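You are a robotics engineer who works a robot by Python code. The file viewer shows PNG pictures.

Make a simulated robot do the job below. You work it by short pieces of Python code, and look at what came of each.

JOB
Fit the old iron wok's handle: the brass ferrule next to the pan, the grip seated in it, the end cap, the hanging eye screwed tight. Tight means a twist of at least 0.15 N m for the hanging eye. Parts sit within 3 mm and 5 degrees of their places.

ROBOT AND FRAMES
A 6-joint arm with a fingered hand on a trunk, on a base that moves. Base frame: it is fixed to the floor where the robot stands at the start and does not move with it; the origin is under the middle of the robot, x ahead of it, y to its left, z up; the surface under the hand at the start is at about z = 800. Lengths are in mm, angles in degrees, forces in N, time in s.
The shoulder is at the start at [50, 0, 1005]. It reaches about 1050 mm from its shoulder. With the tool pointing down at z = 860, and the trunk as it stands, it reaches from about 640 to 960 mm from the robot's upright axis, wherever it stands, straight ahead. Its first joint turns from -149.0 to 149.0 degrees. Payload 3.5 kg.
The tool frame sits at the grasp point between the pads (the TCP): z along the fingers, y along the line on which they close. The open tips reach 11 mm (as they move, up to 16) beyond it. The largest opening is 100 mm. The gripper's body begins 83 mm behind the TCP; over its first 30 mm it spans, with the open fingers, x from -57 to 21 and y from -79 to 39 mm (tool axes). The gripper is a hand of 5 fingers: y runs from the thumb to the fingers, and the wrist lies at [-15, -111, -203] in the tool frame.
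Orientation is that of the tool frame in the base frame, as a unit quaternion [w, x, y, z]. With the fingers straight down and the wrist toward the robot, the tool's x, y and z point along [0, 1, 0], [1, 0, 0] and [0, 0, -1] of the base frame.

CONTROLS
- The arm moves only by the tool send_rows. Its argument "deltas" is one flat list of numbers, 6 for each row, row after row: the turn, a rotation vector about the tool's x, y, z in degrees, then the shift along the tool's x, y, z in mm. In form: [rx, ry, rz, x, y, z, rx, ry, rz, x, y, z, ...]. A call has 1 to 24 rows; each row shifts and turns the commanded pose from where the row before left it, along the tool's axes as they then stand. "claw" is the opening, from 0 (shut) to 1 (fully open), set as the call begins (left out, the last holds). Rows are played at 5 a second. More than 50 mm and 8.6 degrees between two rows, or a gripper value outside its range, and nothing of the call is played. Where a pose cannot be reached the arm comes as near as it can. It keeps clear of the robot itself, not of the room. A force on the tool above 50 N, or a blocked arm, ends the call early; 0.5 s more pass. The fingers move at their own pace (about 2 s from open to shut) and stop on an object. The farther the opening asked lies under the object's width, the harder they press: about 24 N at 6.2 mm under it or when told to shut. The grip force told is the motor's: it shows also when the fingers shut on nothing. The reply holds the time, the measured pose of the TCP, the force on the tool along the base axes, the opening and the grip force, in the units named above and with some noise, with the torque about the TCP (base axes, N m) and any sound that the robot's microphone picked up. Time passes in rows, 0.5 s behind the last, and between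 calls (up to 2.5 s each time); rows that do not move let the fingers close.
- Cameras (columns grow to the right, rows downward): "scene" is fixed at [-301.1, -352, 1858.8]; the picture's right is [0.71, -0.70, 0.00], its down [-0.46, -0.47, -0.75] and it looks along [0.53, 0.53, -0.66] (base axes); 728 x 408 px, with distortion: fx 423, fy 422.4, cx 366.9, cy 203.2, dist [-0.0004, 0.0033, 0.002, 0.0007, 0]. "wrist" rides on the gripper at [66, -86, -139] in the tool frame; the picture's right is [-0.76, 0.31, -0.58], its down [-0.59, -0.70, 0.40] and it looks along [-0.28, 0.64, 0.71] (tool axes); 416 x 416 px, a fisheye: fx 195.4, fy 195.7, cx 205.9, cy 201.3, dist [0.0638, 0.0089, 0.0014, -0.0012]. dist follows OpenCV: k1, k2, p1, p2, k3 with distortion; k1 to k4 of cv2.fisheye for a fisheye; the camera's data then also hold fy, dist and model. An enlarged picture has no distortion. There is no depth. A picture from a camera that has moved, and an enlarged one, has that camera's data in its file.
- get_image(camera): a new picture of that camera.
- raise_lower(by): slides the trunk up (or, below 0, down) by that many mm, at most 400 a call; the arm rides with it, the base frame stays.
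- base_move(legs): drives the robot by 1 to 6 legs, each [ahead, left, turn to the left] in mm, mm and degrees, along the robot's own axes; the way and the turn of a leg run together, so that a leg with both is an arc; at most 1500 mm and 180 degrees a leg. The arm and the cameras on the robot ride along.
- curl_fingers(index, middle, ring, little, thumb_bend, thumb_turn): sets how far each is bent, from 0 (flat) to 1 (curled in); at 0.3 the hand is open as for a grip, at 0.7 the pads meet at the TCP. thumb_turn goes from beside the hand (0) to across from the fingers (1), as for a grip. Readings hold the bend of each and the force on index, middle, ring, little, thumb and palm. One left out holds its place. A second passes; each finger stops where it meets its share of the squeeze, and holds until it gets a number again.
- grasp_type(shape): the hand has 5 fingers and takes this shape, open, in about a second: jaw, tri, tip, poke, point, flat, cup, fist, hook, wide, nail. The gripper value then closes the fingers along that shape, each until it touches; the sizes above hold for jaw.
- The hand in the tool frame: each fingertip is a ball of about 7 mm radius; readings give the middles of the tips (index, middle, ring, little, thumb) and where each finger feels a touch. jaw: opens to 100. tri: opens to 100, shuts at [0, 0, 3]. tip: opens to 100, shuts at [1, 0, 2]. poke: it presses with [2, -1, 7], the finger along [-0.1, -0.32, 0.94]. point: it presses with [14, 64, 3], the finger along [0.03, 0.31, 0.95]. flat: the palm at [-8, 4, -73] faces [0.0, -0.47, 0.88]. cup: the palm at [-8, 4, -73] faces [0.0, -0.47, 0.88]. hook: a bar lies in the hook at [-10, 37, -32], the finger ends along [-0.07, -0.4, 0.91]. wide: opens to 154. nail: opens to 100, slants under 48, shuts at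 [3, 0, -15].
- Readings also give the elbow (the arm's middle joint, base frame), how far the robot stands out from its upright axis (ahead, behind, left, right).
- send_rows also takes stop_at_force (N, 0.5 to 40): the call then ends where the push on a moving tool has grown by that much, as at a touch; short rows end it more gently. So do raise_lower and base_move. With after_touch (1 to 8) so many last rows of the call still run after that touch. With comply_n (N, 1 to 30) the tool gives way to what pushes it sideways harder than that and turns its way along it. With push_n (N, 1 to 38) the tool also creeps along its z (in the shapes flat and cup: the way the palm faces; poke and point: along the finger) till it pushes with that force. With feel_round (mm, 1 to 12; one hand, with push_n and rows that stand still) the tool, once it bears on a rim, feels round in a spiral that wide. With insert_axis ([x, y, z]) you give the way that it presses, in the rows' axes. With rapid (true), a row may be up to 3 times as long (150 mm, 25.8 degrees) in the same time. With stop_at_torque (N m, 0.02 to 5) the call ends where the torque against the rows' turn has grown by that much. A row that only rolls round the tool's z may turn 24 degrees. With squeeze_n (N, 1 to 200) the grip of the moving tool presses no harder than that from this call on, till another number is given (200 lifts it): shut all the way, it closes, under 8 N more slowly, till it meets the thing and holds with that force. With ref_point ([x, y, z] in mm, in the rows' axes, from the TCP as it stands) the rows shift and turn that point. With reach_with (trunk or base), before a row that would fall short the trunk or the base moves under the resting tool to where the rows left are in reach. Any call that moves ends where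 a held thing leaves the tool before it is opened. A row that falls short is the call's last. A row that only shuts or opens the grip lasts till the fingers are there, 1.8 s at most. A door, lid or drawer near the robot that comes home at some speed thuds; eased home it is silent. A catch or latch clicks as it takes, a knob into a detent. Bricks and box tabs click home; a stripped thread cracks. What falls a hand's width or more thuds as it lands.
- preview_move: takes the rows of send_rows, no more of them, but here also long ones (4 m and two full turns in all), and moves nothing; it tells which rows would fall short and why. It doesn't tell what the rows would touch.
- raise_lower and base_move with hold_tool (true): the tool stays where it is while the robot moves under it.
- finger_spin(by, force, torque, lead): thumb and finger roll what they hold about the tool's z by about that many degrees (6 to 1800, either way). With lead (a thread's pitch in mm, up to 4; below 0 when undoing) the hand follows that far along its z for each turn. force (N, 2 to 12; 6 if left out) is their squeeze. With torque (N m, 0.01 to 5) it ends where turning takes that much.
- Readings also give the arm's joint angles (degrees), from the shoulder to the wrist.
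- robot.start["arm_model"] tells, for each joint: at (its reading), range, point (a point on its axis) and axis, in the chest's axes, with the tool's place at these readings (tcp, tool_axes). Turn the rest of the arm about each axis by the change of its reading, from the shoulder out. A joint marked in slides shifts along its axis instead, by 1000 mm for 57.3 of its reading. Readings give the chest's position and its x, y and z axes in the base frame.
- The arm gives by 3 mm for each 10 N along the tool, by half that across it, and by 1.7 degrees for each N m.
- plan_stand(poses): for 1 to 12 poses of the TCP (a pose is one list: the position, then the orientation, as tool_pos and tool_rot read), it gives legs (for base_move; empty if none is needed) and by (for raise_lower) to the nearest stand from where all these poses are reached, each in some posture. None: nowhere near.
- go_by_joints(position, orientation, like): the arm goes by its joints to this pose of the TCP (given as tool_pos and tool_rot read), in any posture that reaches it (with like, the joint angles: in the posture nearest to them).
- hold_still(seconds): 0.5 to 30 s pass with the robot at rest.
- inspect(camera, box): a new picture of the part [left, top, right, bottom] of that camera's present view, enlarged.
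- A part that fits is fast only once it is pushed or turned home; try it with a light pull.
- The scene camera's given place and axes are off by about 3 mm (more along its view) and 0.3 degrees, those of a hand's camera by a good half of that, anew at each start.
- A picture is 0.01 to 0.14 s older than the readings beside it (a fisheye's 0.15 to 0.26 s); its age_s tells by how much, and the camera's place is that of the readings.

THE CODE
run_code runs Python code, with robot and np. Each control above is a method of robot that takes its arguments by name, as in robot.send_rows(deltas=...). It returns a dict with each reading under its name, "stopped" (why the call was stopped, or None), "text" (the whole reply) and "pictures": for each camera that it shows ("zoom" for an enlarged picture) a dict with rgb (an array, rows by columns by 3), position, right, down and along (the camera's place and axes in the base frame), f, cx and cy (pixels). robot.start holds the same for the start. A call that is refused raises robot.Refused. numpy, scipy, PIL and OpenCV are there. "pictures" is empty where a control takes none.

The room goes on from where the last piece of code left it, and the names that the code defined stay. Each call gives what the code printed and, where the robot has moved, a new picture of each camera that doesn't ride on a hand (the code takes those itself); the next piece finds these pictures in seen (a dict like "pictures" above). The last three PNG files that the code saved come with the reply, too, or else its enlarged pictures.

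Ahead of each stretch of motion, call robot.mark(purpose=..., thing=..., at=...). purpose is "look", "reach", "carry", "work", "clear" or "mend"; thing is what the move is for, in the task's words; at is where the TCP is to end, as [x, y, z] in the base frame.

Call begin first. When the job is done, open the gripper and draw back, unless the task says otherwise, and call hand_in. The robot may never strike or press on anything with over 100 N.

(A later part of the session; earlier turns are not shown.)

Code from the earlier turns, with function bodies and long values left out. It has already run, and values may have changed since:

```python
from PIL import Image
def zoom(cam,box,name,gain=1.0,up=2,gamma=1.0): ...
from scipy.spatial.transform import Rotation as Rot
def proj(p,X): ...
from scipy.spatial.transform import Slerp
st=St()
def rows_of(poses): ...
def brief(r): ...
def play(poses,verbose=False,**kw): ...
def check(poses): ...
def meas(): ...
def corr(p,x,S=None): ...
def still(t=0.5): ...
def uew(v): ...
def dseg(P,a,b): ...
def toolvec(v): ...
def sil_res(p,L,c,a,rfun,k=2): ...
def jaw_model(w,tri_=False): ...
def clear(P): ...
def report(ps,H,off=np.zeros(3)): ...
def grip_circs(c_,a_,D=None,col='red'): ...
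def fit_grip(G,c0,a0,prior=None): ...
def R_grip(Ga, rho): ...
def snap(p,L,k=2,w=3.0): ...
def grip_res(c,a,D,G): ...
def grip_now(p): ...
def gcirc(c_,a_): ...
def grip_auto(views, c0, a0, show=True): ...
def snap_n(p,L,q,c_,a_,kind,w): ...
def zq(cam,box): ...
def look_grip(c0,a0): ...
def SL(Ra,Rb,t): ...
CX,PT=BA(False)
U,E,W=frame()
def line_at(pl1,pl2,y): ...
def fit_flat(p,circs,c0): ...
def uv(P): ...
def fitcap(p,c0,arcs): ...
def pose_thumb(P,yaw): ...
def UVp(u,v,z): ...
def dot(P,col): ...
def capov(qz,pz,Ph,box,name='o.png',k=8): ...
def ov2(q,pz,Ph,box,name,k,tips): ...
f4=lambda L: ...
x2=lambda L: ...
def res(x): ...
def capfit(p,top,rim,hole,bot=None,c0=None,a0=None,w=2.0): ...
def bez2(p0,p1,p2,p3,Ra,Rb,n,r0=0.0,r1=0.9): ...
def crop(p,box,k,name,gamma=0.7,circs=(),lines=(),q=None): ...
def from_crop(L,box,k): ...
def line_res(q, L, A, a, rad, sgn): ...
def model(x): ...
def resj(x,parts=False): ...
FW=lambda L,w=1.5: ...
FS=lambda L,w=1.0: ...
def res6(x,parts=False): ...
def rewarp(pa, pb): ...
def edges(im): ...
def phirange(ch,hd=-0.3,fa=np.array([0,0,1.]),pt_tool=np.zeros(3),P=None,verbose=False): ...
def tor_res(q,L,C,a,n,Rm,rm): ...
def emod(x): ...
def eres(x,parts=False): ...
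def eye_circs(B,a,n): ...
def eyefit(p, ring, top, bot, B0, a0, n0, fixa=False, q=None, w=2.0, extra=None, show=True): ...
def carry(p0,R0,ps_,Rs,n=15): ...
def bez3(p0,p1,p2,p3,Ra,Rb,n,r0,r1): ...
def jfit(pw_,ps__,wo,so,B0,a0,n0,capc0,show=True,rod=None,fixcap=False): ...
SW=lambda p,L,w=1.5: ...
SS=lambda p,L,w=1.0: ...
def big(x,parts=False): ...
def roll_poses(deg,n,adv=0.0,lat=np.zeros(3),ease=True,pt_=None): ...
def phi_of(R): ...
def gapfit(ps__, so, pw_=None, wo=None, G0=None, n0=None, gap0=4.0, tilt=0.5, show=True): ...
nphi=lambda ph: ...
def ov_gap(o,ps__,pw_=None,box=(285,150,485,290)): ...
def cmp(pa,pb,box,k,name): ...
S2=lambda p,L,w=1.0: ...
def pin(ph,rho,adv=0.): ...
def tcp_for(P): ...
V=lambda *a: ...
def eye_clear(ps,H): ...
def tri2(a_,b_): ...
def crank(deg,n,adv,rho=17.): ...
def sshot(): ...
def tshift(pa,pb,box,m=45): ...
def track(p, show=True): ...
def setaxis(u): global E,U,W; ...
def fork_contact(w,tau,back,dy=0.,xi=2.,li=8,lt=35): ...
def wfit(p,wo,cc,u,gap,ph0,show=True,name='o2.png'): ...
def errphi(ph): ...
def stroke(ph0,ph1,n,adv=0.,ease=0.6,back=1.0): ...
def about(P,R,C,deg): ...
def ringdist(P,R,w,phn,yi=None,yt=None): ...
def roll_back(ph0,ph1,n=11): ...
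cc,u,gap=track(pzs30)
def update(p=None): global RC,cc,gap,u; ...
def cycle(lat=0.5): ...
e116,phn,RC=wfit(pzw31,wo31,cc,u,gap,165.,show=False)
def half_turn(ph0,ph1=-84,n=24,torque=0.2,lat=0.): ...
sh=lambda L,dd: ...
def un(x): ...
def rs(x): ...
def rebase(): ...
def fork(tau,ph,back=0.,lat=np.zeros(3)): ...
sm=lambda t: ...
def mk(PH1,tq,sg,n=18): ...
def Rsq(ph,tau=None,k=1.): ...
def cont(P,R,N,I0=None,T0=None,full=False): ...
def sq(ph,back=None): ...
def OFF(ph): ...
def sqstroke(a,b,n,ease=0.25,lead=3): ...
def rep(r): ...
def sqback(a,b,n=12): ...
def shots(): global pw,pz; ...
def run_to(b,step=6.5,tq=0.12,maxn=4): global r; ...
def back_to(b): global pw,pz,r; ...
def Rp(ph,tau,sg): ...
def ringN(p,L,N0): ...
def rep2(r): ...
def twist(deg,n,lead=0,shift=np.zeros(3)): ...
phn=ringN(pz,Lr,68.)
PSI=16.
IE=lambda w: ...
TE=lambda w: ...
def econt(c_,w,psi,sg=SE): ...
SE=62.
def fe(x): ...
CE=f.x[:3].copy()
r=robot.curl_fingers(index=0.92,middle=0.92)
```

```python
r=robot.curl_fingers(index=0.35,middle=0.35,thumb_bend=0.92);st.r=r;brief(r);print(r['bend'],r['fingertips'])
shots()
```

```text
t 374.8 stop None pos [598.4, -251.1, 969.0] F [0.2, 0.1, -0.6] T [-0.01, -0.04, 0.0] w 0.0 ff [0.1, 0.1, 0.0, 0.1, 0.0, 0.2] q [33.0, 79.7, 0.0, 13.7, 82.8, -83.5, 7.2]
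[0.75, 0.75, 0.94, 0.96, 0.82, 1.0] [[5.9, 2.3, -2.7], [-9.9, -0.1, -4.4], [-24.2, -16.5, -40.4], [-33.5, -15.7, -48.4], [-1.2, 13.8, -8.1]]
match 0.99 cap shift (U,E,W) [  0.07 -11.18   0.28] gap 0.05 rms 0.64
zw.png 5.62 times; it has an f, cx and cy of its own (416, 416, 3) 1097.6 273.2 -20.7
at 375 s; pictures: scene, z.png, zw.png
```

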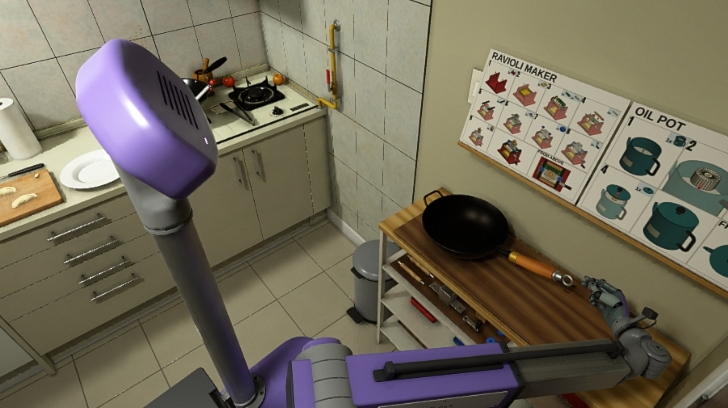

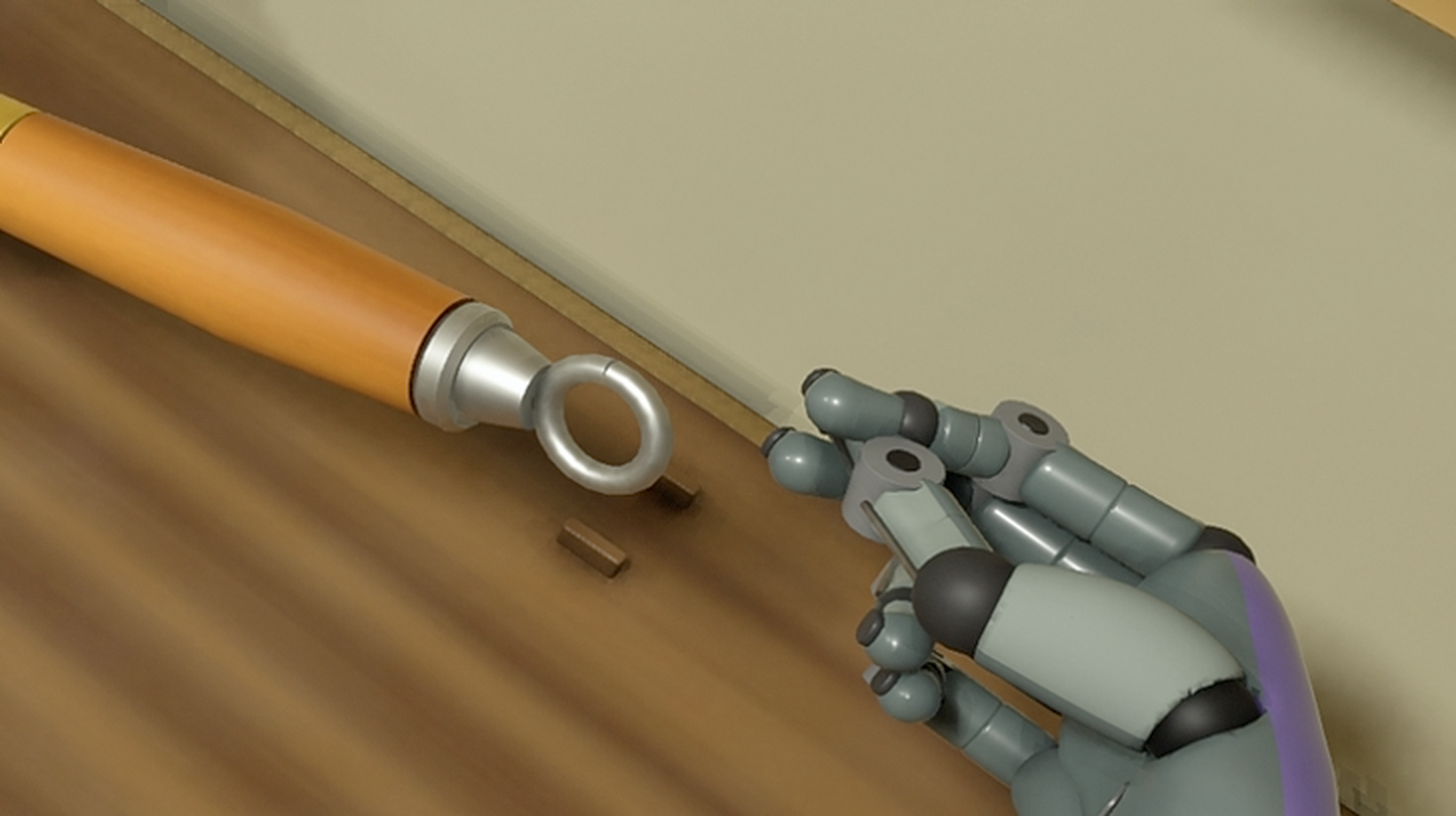

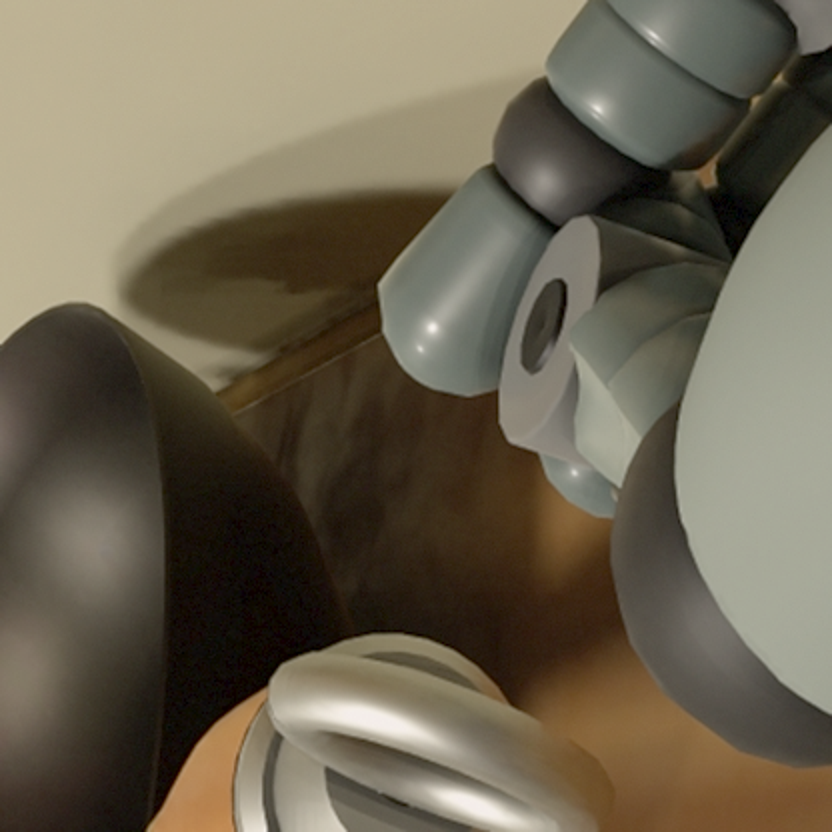

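```python
r=still(1.5);print(r['bend'],r['fingertips'],r['finger_force'])
p=robot.inspect(camera='scene',box=[575,268,635,312])['pictures']['zoom'];Image.fromarray(((p['rgb']/255.)**0.6*255).astype(np.uint8)).resize((p['rgb'].shape[1]*2,p['rgb'].shape[0]*2),Image.LANCZOS).save('z.png')
pw=zoom('wrist',[185,200,240,255],'zw.png',gamma=0.5)
```

```text
[0.75, 0.75, 0.94, 0.96, 0.82, 1.0] [[5.9, 2.3, -2.7], [-9.9, -0.1, -4.4], [-24.2, -16.5, -40.4], [-33.5, -15.7, -48.4], [-1.5, 13.7, -7.7]] 0.1
zw.png 7.36 times; it has an f, cx and cy of its own (416, 416, 3) 1438.2 157.6 9.7
at 376 s; pictures: scene, z.png, zw.png
```

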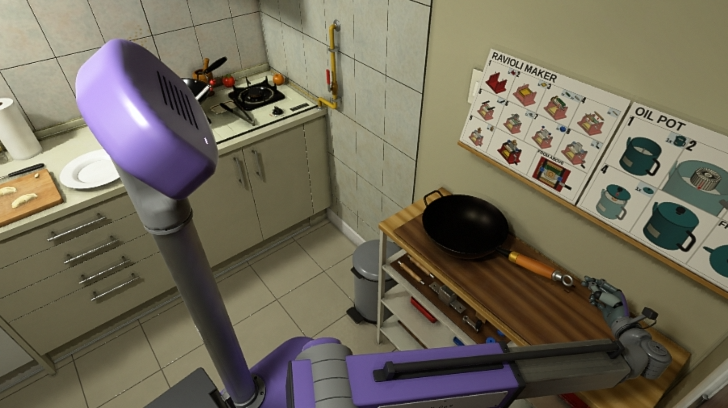

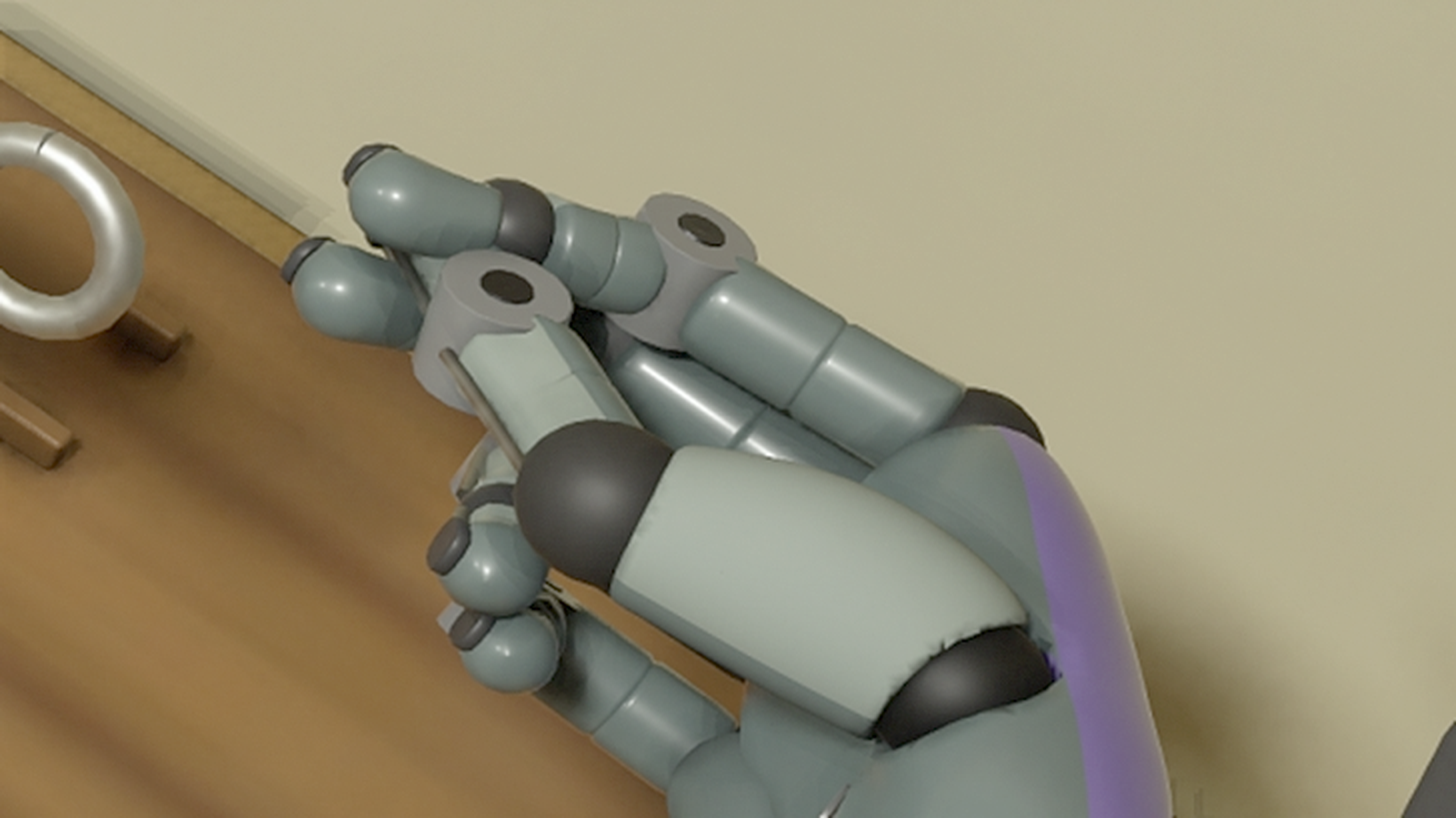

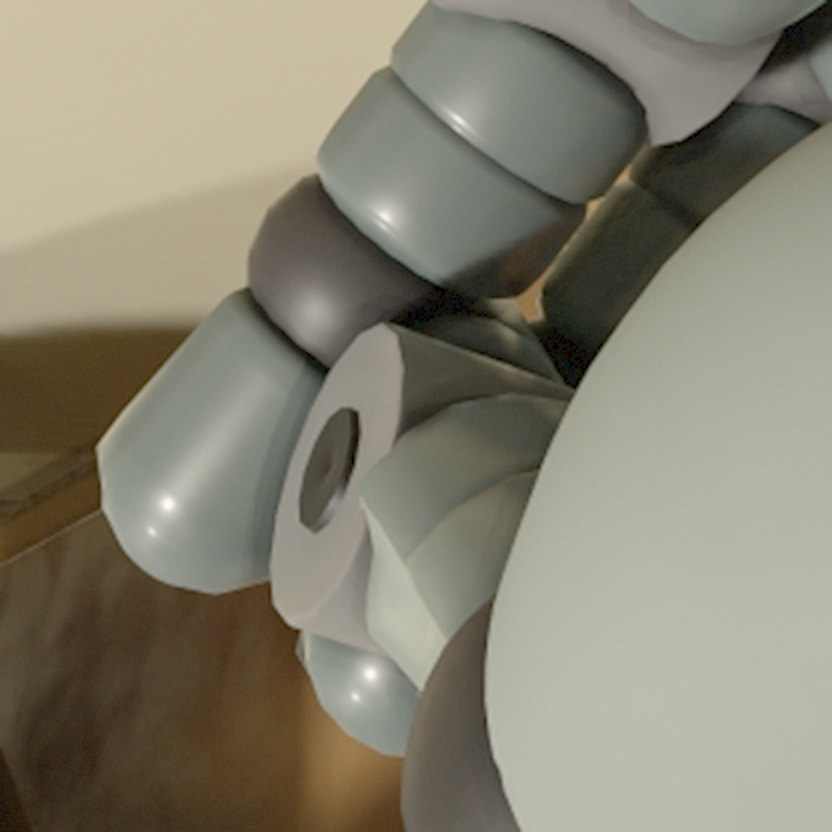

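```python
def hshot():
    global pw
    p=robot.inspect(camera='scene',box=[570,262,640,312])['pictures']['zoom'];Image.fromarray(((p['rgb']/255.)**0.6*255).astype(np.uint8)).resize((p['rgb'].shape[1]*2,p['rgb'].shape[0]*2),Image.LANCZOS).save('z.png')
    pw=zoom('wrist',[160,180,250,270],'zw.png',gamma=0.5)
r=robot.curl_fingers(index=0.72,middle=0.6,thumb_bend=0.82,thumb_turn=0.35);st.r=r;brief(r);print(r['bend'],r['fingertips'])
hshot()
```

```text
t 377.5 stop None pos [598.4, -251.1, 969.1] F [-0.3, 0.3, -0.2] T [0.05, 0.02, -0.01] w 0.0 ff [0.0, 0.1, 0.1, 0.1, 0.0, 0.1] q [33.0, 79.7, 0.0, 13.7, 82.8, -83.5, 7.2]
[0.75, 0.76, 0.94, 0.96, 0.77, 1.0] [[6.2, -2.2, -1.5], [-10.4, -0.7, -5.0], [-24.2, -16.5, -40.4], [-33.5, -15.7, -48.4], [0.0, 9.1, -5.8]]
zw.png 4.40 times; it has an f, cx and cy of its own (416, 416, 3) 859.9 212.1 96.8
at 377 s; pictures: scene, z.png, zw.png
```

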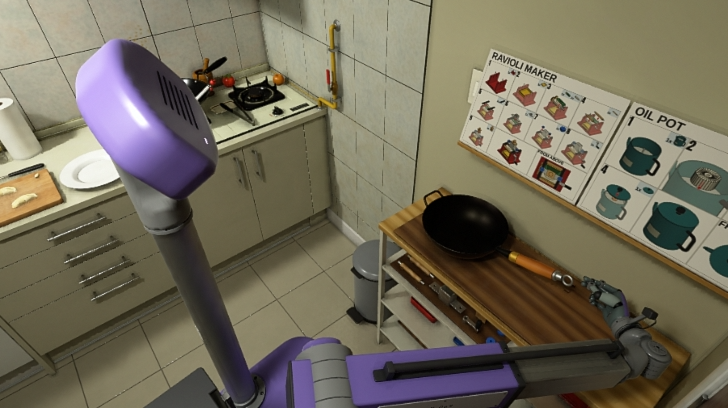

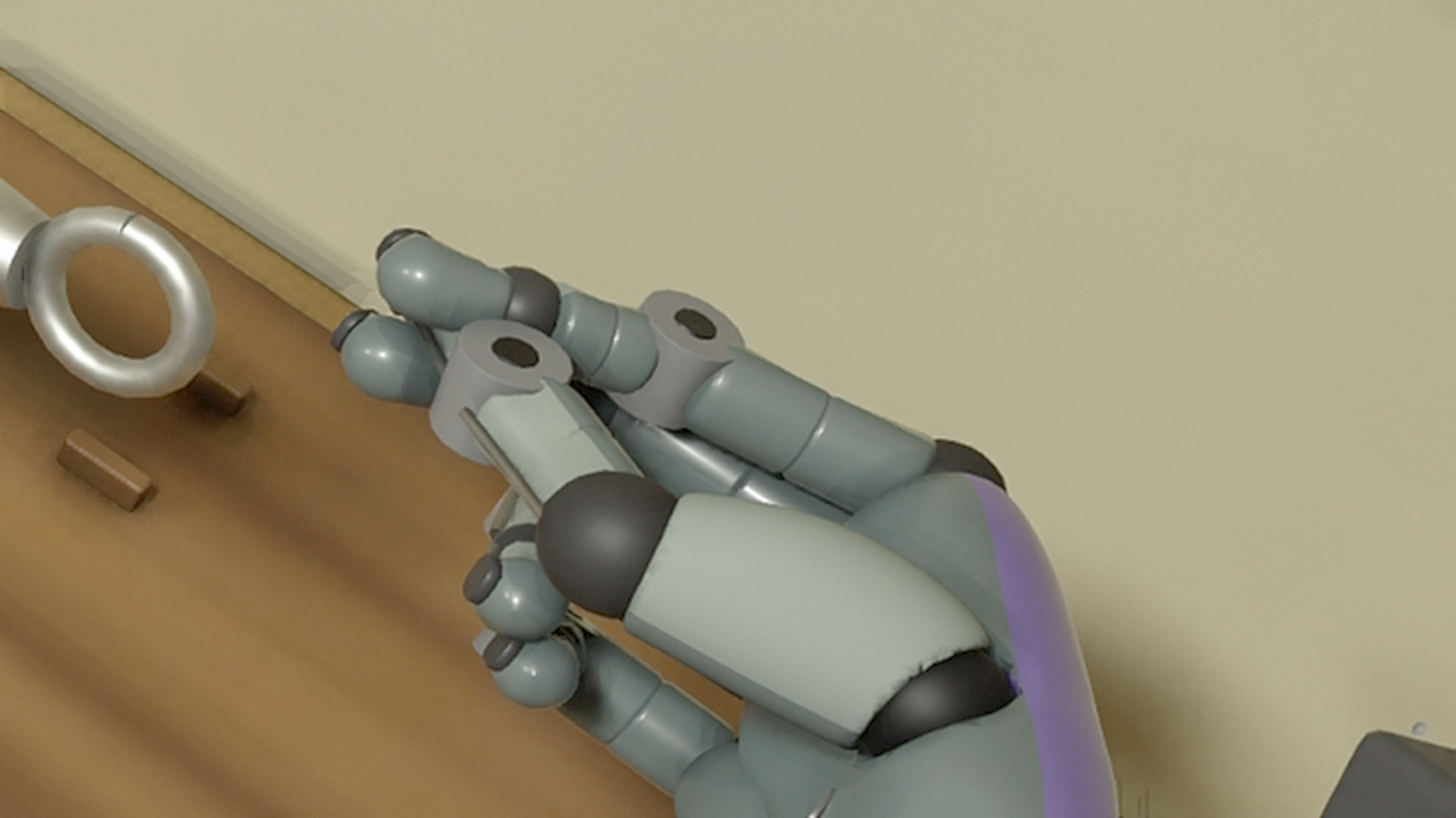

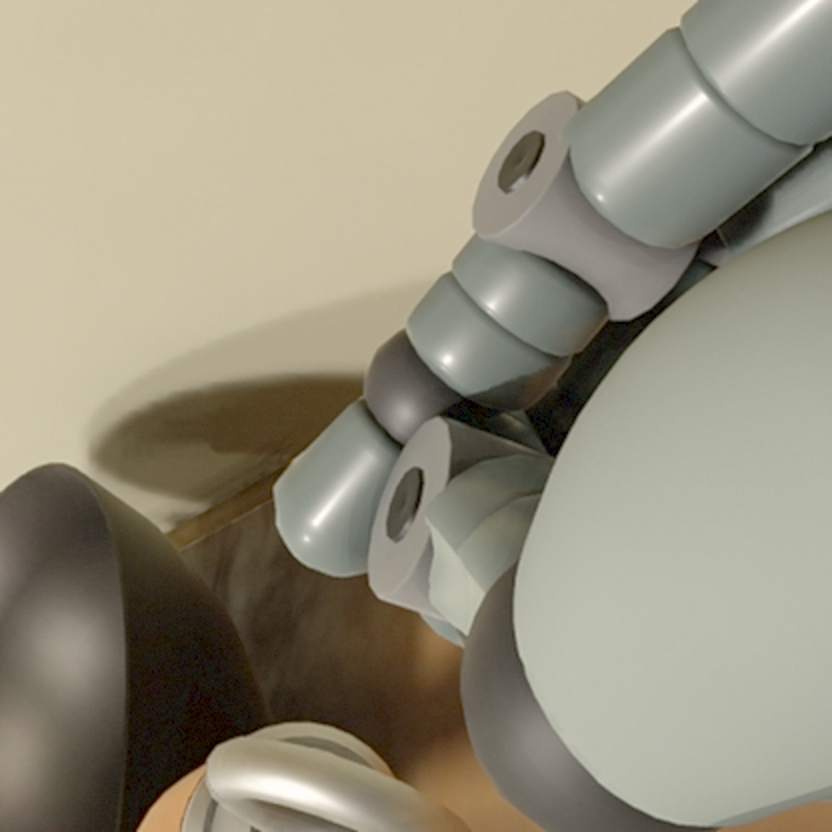

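```python
def fs(r):
    t=np.array(r['fingertips'],float);print(r['shape'],'w',r['grip_width'],'grip',r['finger_force'],r['bend'],t[[0,1,4]].tolist(),'d',np.linalg.norm(t[4]-t[0]).round(1),np.linalg.norm(t[4]-t[1]).round(1))
r=robot.grasp_type(shape='jaw');st.r=r;fs(r)
r=still(1.0);fs(r)
hshot()
```

```text
jaw w 94.6 grip 0.0 [0.37, 0.36, 0.35, 0.41, 0.3, 1.0] [[7.8, 48.0, 2.5], [-10.9, 48.8, 4.9], [-2.9, -47.7, 4.7]] d 96.3 96.8
jaw w 98.3 grip 0.0 [0.31, 0.3, 0.3, 0.3, 0.27, 0.98] [[6.1, 54.9, -0.5], [-11.4, 56.9, 3.9], [-0.3, -58.8, 2.9]] d 113.9 116.2
zw.png 4.40 times; it has an f, cx and cy of its own (416, 416, 3) 859.9 212.1 96.8
at 379 s; pictures: scene, z.png, zw.png
```

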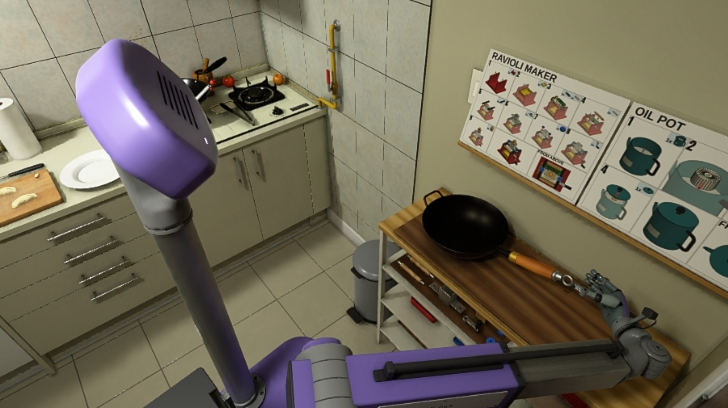

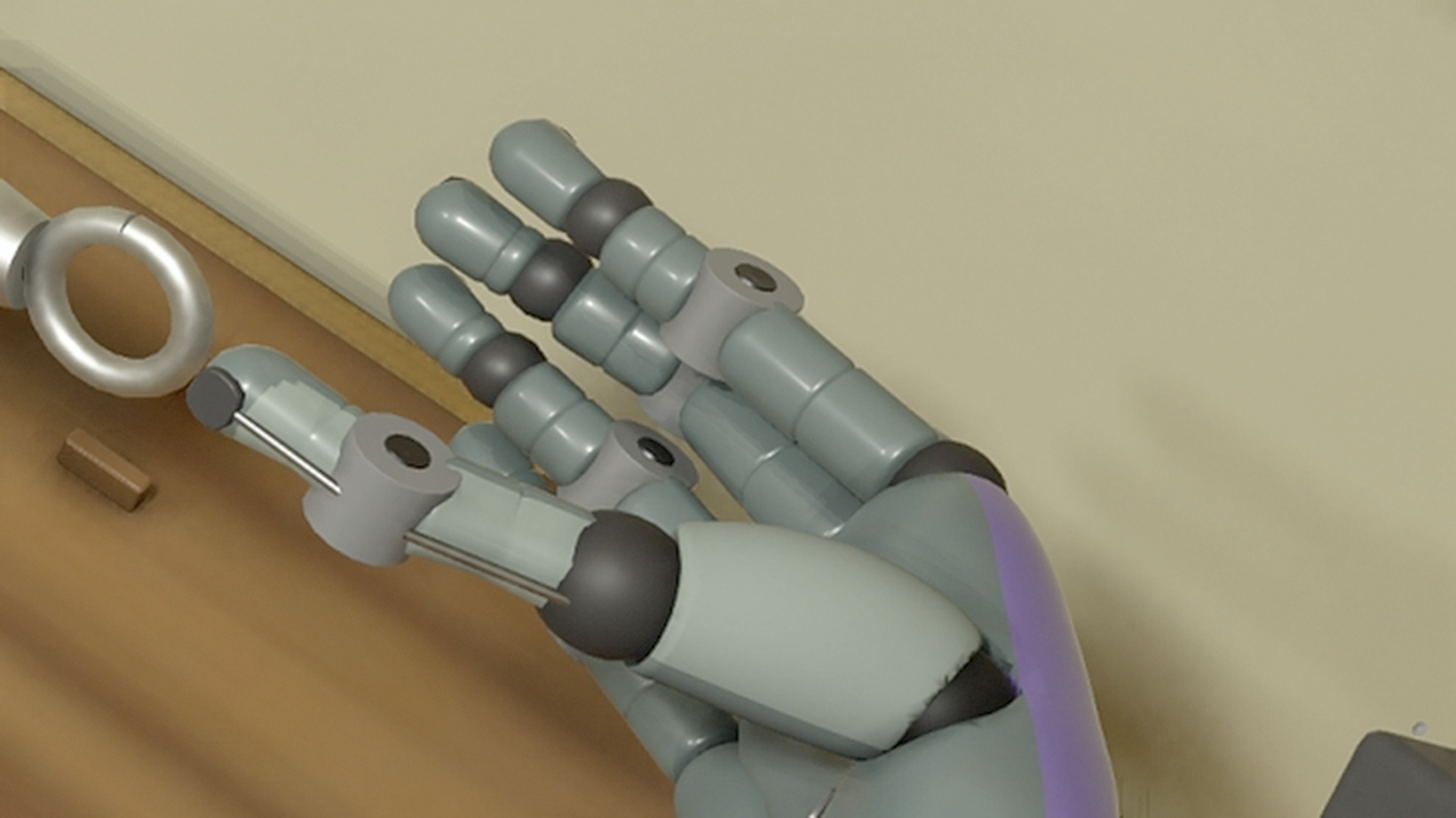

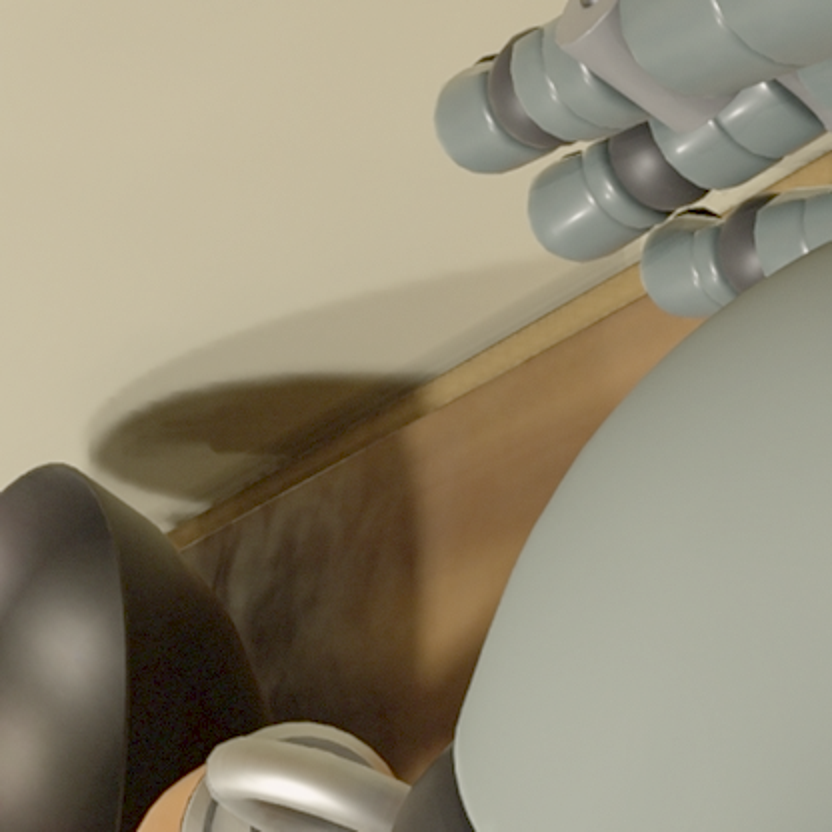

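```python
r=robot.grasp_type(shape='tip');st.r=r;fs(r)
_=update();rebase()
c0=st.R.T@(RC-st.p);a=phi_of(st.R);PE=phn-90+PSI
RE=Rp(PE,0,SE);sl=Slerp([0,1],Rot.from_matrix([st.R,RE]))
OE=np.zeros(3);ps=[];n=17
for s in np.arange(1,n+1)/n:
    t=0.35*s+0.65*sm(s);R=sl(min(1,t/0.97)).as_matrix()
    c_=c0+(CE-c0)*np.array([sm(t/0.7),sm(t/0.6),sm((t-0.4)/0.6)])
    ps.append((RC-OE-R@c_,R))
rw=np.array(rows_of(ps)).reshape(-1,6);print(np.linalg.norm(rw[:,:3],axis=1).round(1))
Q=check(ps);print(Q[:,3].round(1));report(ps,jaw_model(60,True))
def eyedist(P,R,w):
    S=[(IE(w)+s*V(0,0.14,-0.99),7) for s in (0,8,16,24)]+[(TE(w)+s*V(0,-0.57,-0.82),8) for s in (0,8,16)]+[(V(-8,-11,-33),7),(V(-9,6,-25),8),(V(-10,28,-28),10),(V(-24,-16,-41),7),(V(-26,3,-32),8),(V(-27,26,-32),10),(V(-33,-15,-49),7),(V(-40,5,-42),9)]
    B=[(RC,16.2)]+[(RC+k*U,rr) for k,rr in ((18,9),(25,11),(33,15),(45,17),(60,18),(80,18))]
    return min(np.linalg.norm(P+R@c_-b)-r_-rb for c_,r_ in S for b,rb in B)
print([round(eyedist(P,R,50),1) for P,R in ps])
print(robot.preview_move(deltas=rows_of(ps))['text'].split('\n')[0])
```

```text
tip w 98.4 grip 0.1 [0.3, 0.88, 0.9, 0.91, 0.27, 0.98] [[-0.4, 55.1, -0.6], [-9.0, -9.6, -28.0], [-0.3, -58.8, 2.9]] d 114.0 58.7
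match 0.99 cap shift (U,E,W) [  0.08 -11.15   0.28] gap 0.05 rms 0.63
[2.4 3.4 4.3 5.1 5.7 6.2 6.5 6.7 6.8 6.7 6.5 6.2 5.7 5.1 4.3 3.1 0. ]
17 rows; qmin [ 19.53  78.4    0.     2.66  29.54 -81.94   8.73] qmax [ 33.42  86.28   0.    13.3   82.98 -42.35 116.67] ok True
[13.3 12.7 11.9 11.   9.8  8.5  7.2  5.9  4.7  3.8  3.2  2.8  2.7  2.7  2.7  2.7  2.7]
        ['wok', 'handle', 'mat', 'wall', 'ledge', 'eye', 'side']
 fingers [203.  29.  73. 108. 127.  88. 208.] [16 15  6  0  0  0  4]
   thumb [221.  31. 143. 175. 118.  80. 175.] [16 16  5 16 16  0  0]
    body [223.  74.  66. 120. 126.  73. 134.] [16 16  7  0  0  0  0]
   wrist [282. 146. 114. 199. 142.  47.  34.] [16 16  2  0  0  0  0]
     cam [337. 181. 176. 204. 100.  78. 116.] [16 16  4  0  0  0  0]
[np.float64(17.9), np.float64(17.8), np.float64(17.6), np.float64(17.3), np.float64(17.2), np.float64(17.3), np.float64(18.0), np.float64(18.2), np.float64(16.9), np.float64(13.9), np.float64(11.2), np.float64(9.5), np.float64(8.7), np.float64(6.3), np.float64(4.4), np.float64(3.6), np.float64(3.4)]
every row is in reach
at 380 s; pictures: scene, 684_zoom.png
```

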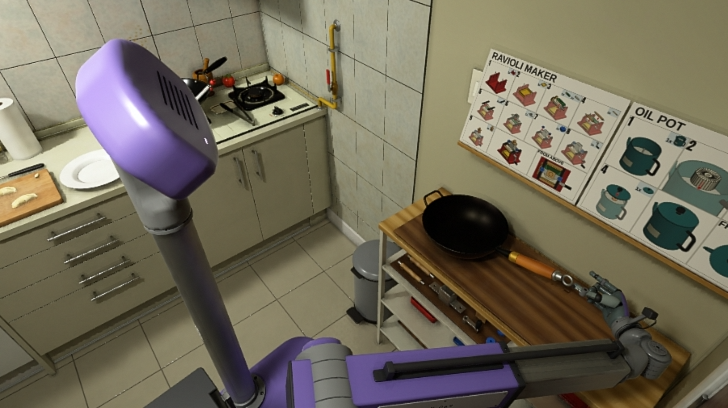

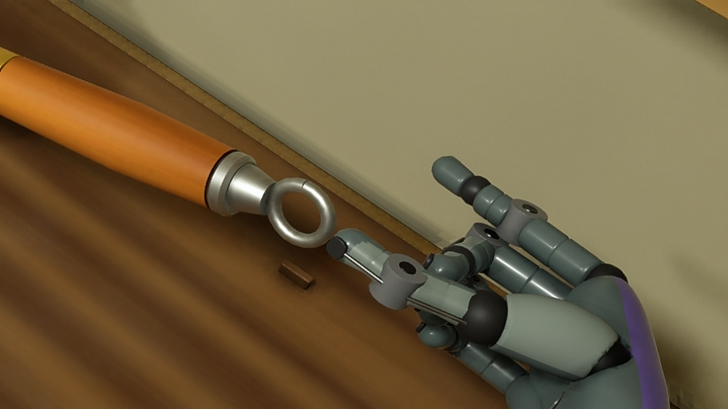

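```python
robot.mark(purpose='reach',thing='hanging eye (pinch the ring by its edges for the last twist)',at=[float(x) for x in ps[-1][0]])
r=play(ps,claw=0.48);fs(r)
r=still(0.5);pm,Rm=meas();print('ring in tool by reading',(Rm.T@(RC-pm)).round(2),'want',CE.round(2))
pz=sshot();Image.fromarray(((pz['rgb']/255.)**0.7*255).astype(np.uint8)).resize((1456,816),Image.LANCZOS).save('z.png')
pw=zoom('wrist',[160,205,230,275],'zw.png',gamma=0.6)
```

```text
t 384.0 stop None pos [575.0, -213.9, 951.3] F [-0.2, 0.0, 0.1] T [0.02, 0.0, 0.01] w 51.1 ff [0.0, 0.1, 0.0, 0.1, 0.1, 0.0] q [19.5, 86.3, 0.0, 2.7, 29.5, -43.8, 116.6]
  err [-2.87  2.15 -1.15] [-0.12 -0.05 -0.16]
tip w 51.1 grip 0.0 [0.5, 0.91, 0.94, 0.96, 0.51, 1.0] [[0.1, 30.5, 3.9], [-8.4, -12.1, -31.5], [-0.3, -31.2, 2.7]] d 61.7 40.0
ring in tool by reading [ 3.88 -0.78  1.94] want [ 0.66 -0.3   0.1 ]
zw.png 5.62 times; it has an f, cx and cy of its own (416, 416, 3) 1097.6 273.2 -20.7
at 385 s; pictures: scene, z.png, zw.png
```

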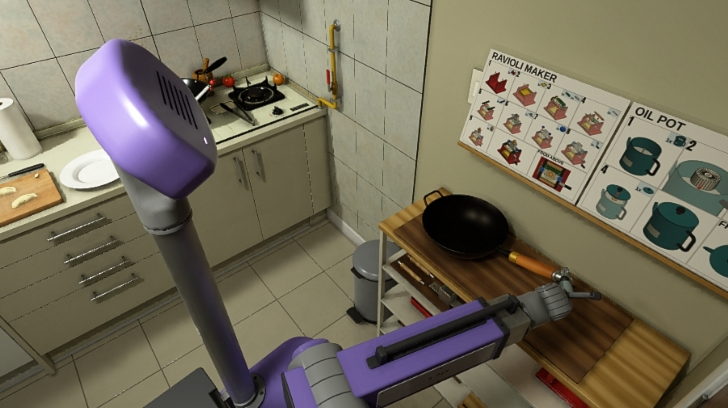

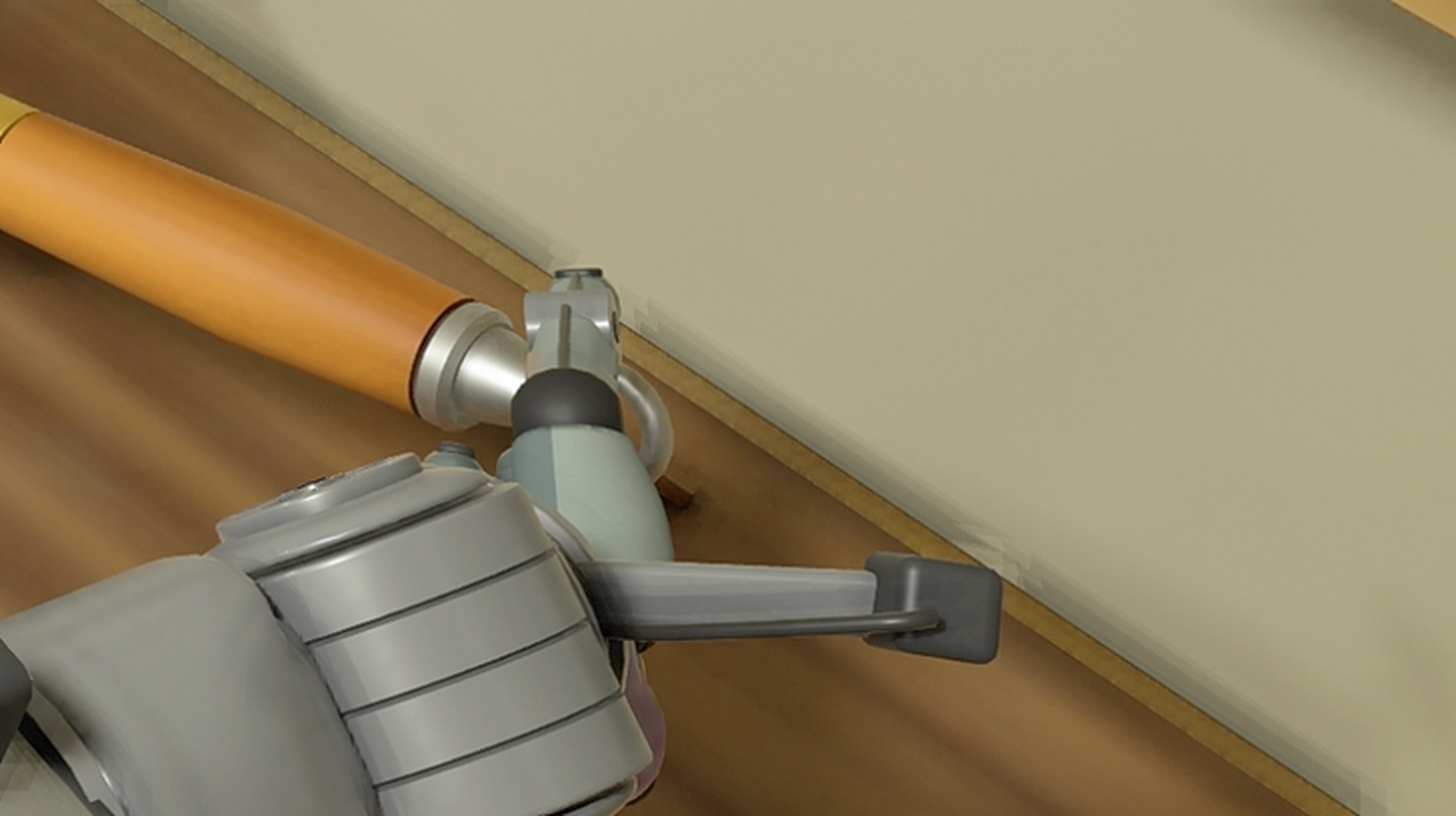

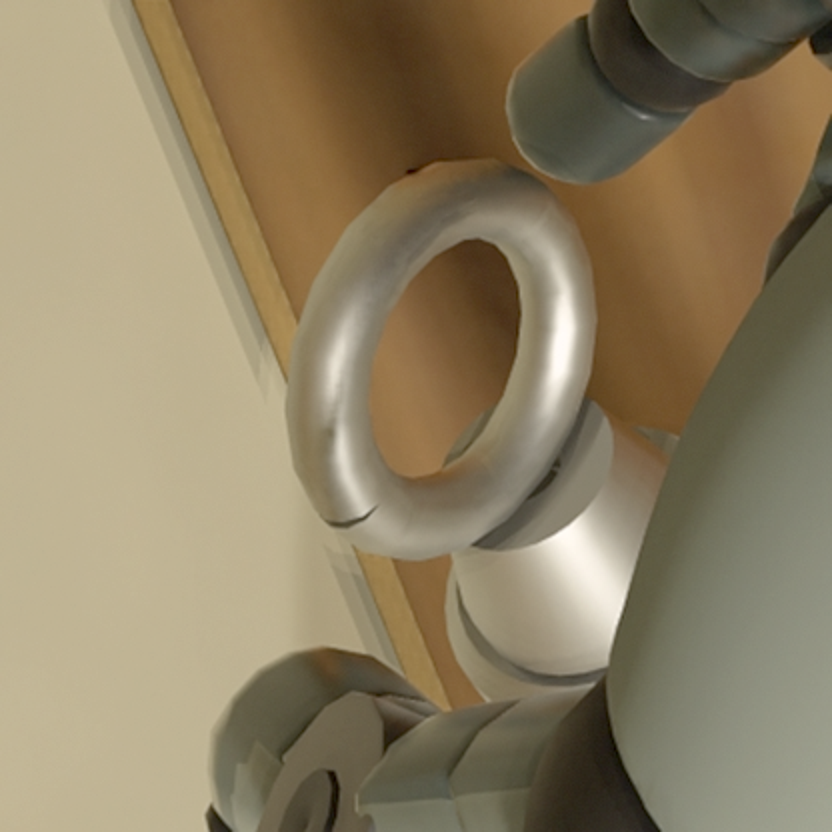

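```python
wo={'ring':snap(pw,[(470,159),(430,166),(385,192),(345,235),(312,295),(291,360),(287,420),(298,478),(330,524),(375,553),(420,559),(520,169),(560,198),(588,250),(597,315),(590,380),(470,239),(435,257),(400,298),(377,355),(371,415),(386,462),(415,478),(505,262),(520,310),(513,365)],w=2.5),
    'top':snap(pw,[(611,430),(606,475),(575,516),(535,543),(495,549)],w=2.5),
    'bot':snap(pw,[(464,605),(490,642),(530,670),(575,675)],w=2.5)}
d_,N_,C_=wfit(pw,wo,cc,U,gap,phn)
print('real - reading',uew(d_+st.p-pm).round(2))
# cross-check in the scene picture: where the thumb tip would be by either estimate
q=corr(pz,CX)
for nm,P in (('reading',pm),('wrist fit',st.p+d_)):
    t=np.array(r['fingertips'][4],float);print(nm,(proj(q,P+Rm@t)[0]*2+0.5).round(1),(proj(q,P+Rm@(t+V(0,-6,3.5)))[0]*2+0.5).round(1))
```

```text
rms 1.09 ring normal phi 76.7 real-cmd [ 3.16 -3.67  0.51] ring centre in tool [5.16 0.44 1.81]
real - reading [ 1.18 -0.57  1.18]
reading [580.5 315.1] [581.4 284. ]
wrist fit [574.2 309.9] [575.  278.8]
at 385 s; pictures: o2.png
```

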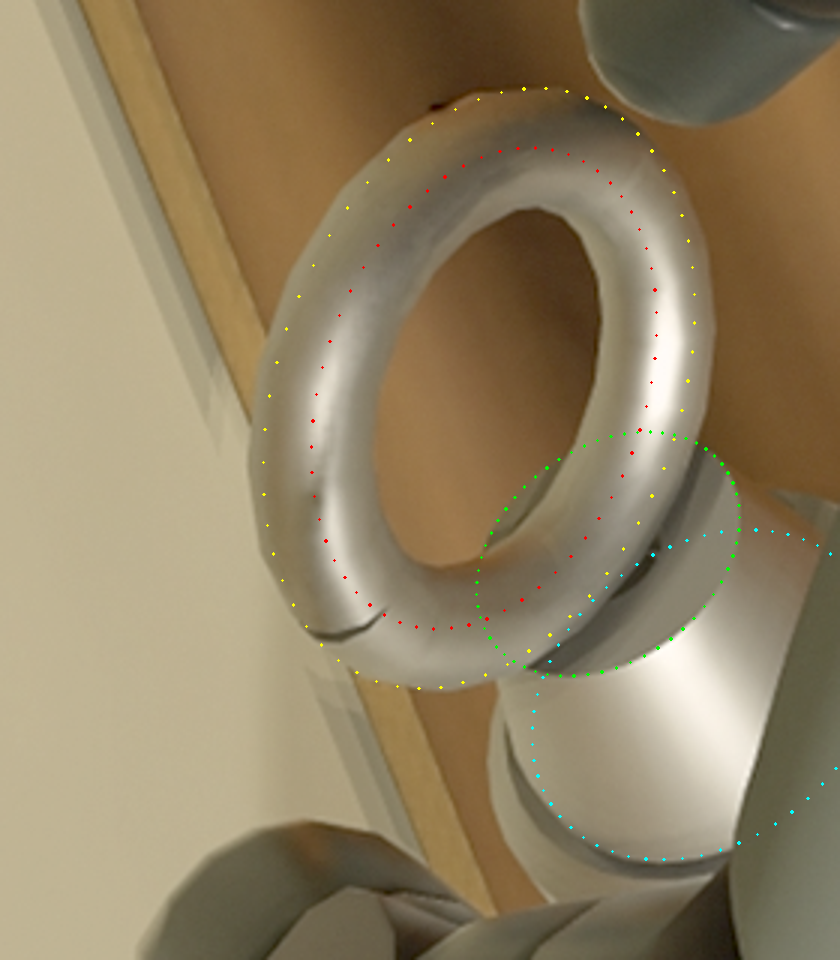

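```python
dp=st.R@V(3.9,0.3,1.9)
ps=[(st.p+0.6*dp,st.R),(st.p+dp,st.R),(st.p+dp,st.R)]
pw0,wo0,pm0=pw,wo,pm
r=play(ps,claw=0.38);fs(r)
r=still(0.5);pm,Rm=meas();print('ring in tool by reading',(Rm.T@(RC-pm)).round(2),'want',CE.round(2))
pw=zoom('wrist',[160,205,230,275],'zw.png',gamma=0.6)
d,s=tshift(pw0,pw,(140,110,300,290));print(d,s)
wo={k:snap(pw,[(x+2*d[0],y+2*d[1]) for x,y in L],w=4) for k,L in wo0.items()}
d_,N_,C_=wfit(pw,wo,cc,U,gap,phn)
```

```text
t 385.6 stop None pos [578.9, -218.8, 951.5] F [0.0, -0.1, 0.5] T [-0.01, -0.02, 0.0] w 35.9 ff [0.1, 0.0, 0.0, 0.0, 0.0, 0.1] q [19.8, 86.4, 0.0, 3.0, 29.7, -44.0, 116.3]
  err [-2.16  0.12 -1.65] [-0.14  0.08 -0.07]
tip w 35.9 grip 0.1 [0.57, 0.92, 0.94, 0.96, 0.55, 1.0] [[-0.2, 21.5, 4.1], [-8.4, -11.5, -32.5], [-0.2, -24.9, 1.5]] d 46.5 37.5
ring in tool by reading [-1.77 -2.06 -0.03] want [ 0.66 -0.3   0.1 ]
zw.png 5.62 times; it has an f, cx and cy of its own (416, 416, 3) 1097.6 273.2 -20.7
[29.29 16.76] 0.7549121379852295
rms 1.30 ring normal phi 75.7 real-cmd [ 2.48 -2.92  0.09] ring centre in tool [ 0.31 -0.33 -0.39]
at 386 s; pictures: scene, zw.png, o2.png
```

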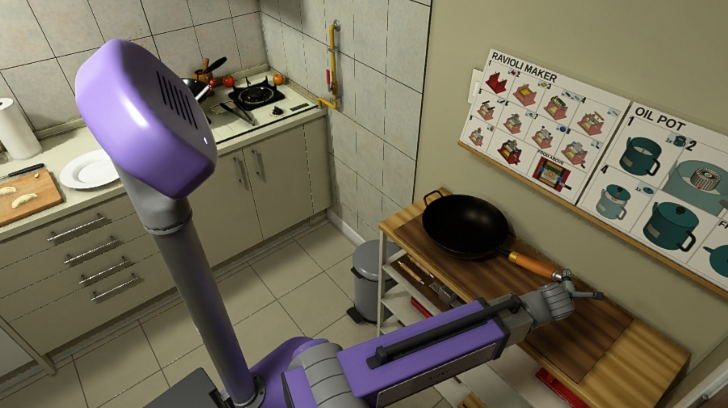

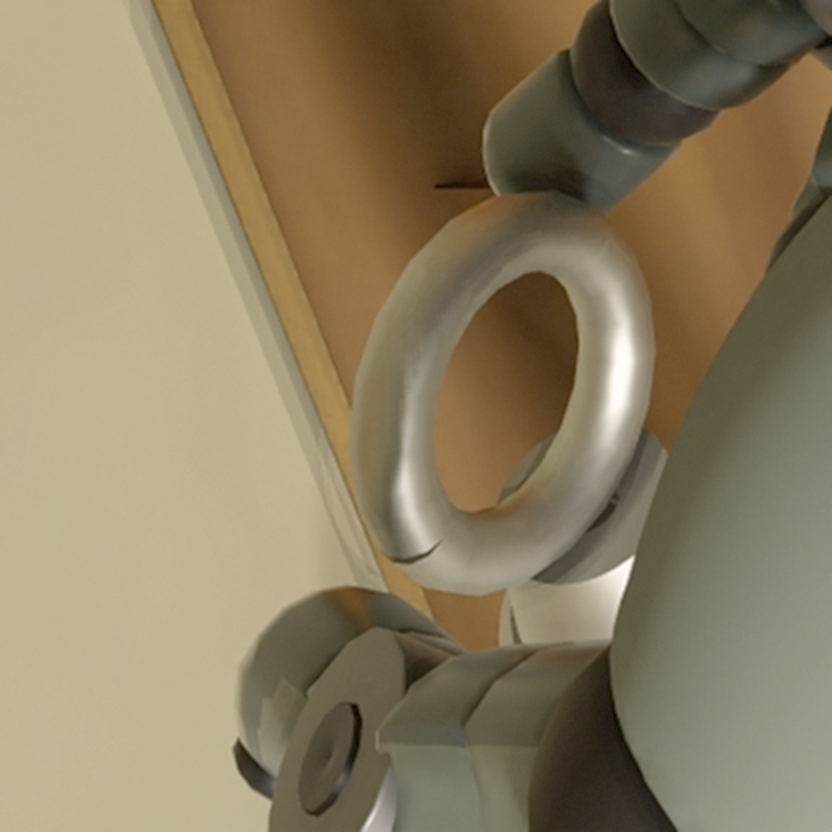

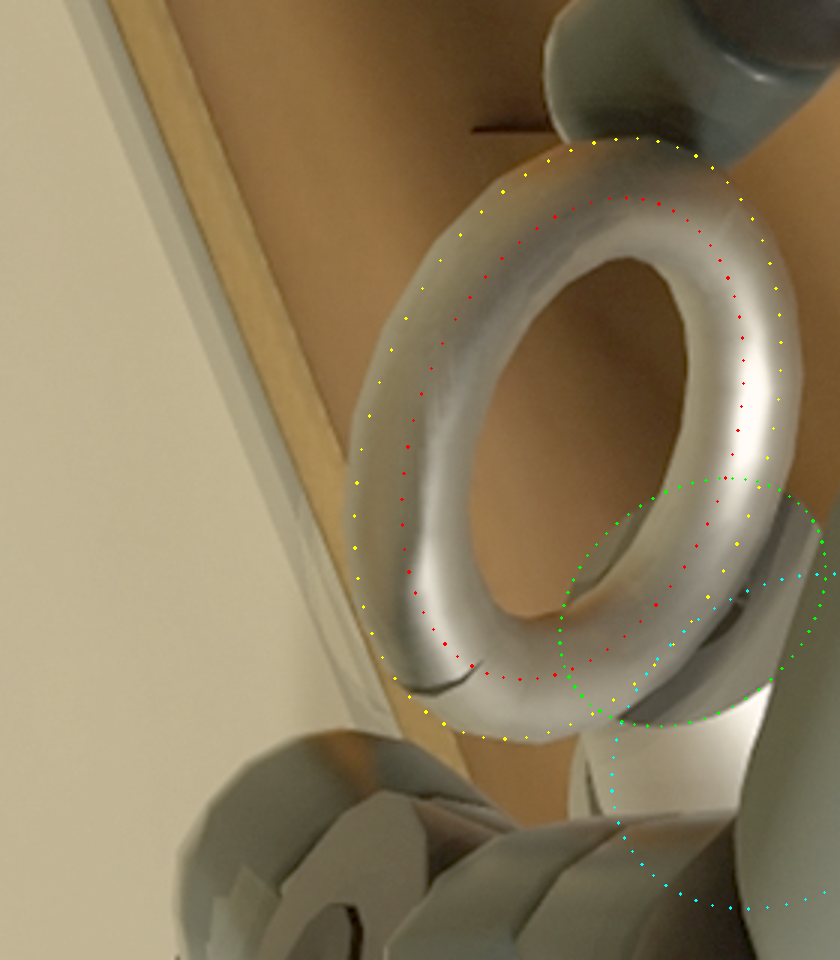

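```python
robot.mark(purpose='work',thing='hanging eye (pinch the ring by its edges and screw it tight)',at=[float(x) for x in st.p])
r=play([(st.p,st.R)]*5,claw=0.18,squeeze_n=8);rep2(r)
pz=sshot();Image.fromarray(((pz['rgb']/255.)**0.7*255).astype(np.uint8)).resize((1456,816),Image.LANCZOS).save('z.png');_=track(pz)
pw=zoom('wrist',[160,205,230,275],'zw.png',gamma=0.6)
```

```text
t 388.2 stop None pos [579.1, -218.8, 951.8] F [0.0, 0.1, 0.2] T [0.01, -0.03, 0.03] w 26.7 ff [6.6, 0.0, 0.0, 0.1, 6.6, 0.1] q [19.8, 86.4, 0.0, 3.0, 29.8, -43.9, 116.2]
  err [-1.96  0.12 -1.35] [-0.22 -0.02  0.18]
  w 26.7 grip 8.2 ff [6.6, 0.0, 0.0, 0.1, 6.6, 0.1] 
  tips [[-0.5, 17.2, 2.8], [-8.1, -16.4, -48.5], [-22.9, -19.2, -54.3], [-32.1, -16.3, -61.5], [-0.5, -22.1, 1.6]] 
  touch [[1.3, 14.0, -7.5], None, None, None, [-0.2, -16.2, 1.3]] 
  F [ 0.03 -0.01  0.22] T [-0.04  0.01  0.02] phi 3.5 ['mean force: [-0.04, 0.19, 0.03]']
match 0.99 cap shift (U,E,W) [ -0.14 -12.25   0.21] gap 0.00 rms 0.62
zw.png 5.62 times; it has an f, cx and cy of its own (416, 416, 3) 1097.6 273.2 -20.7
at 388 s; pictures: scene, z.png, zw.png
```

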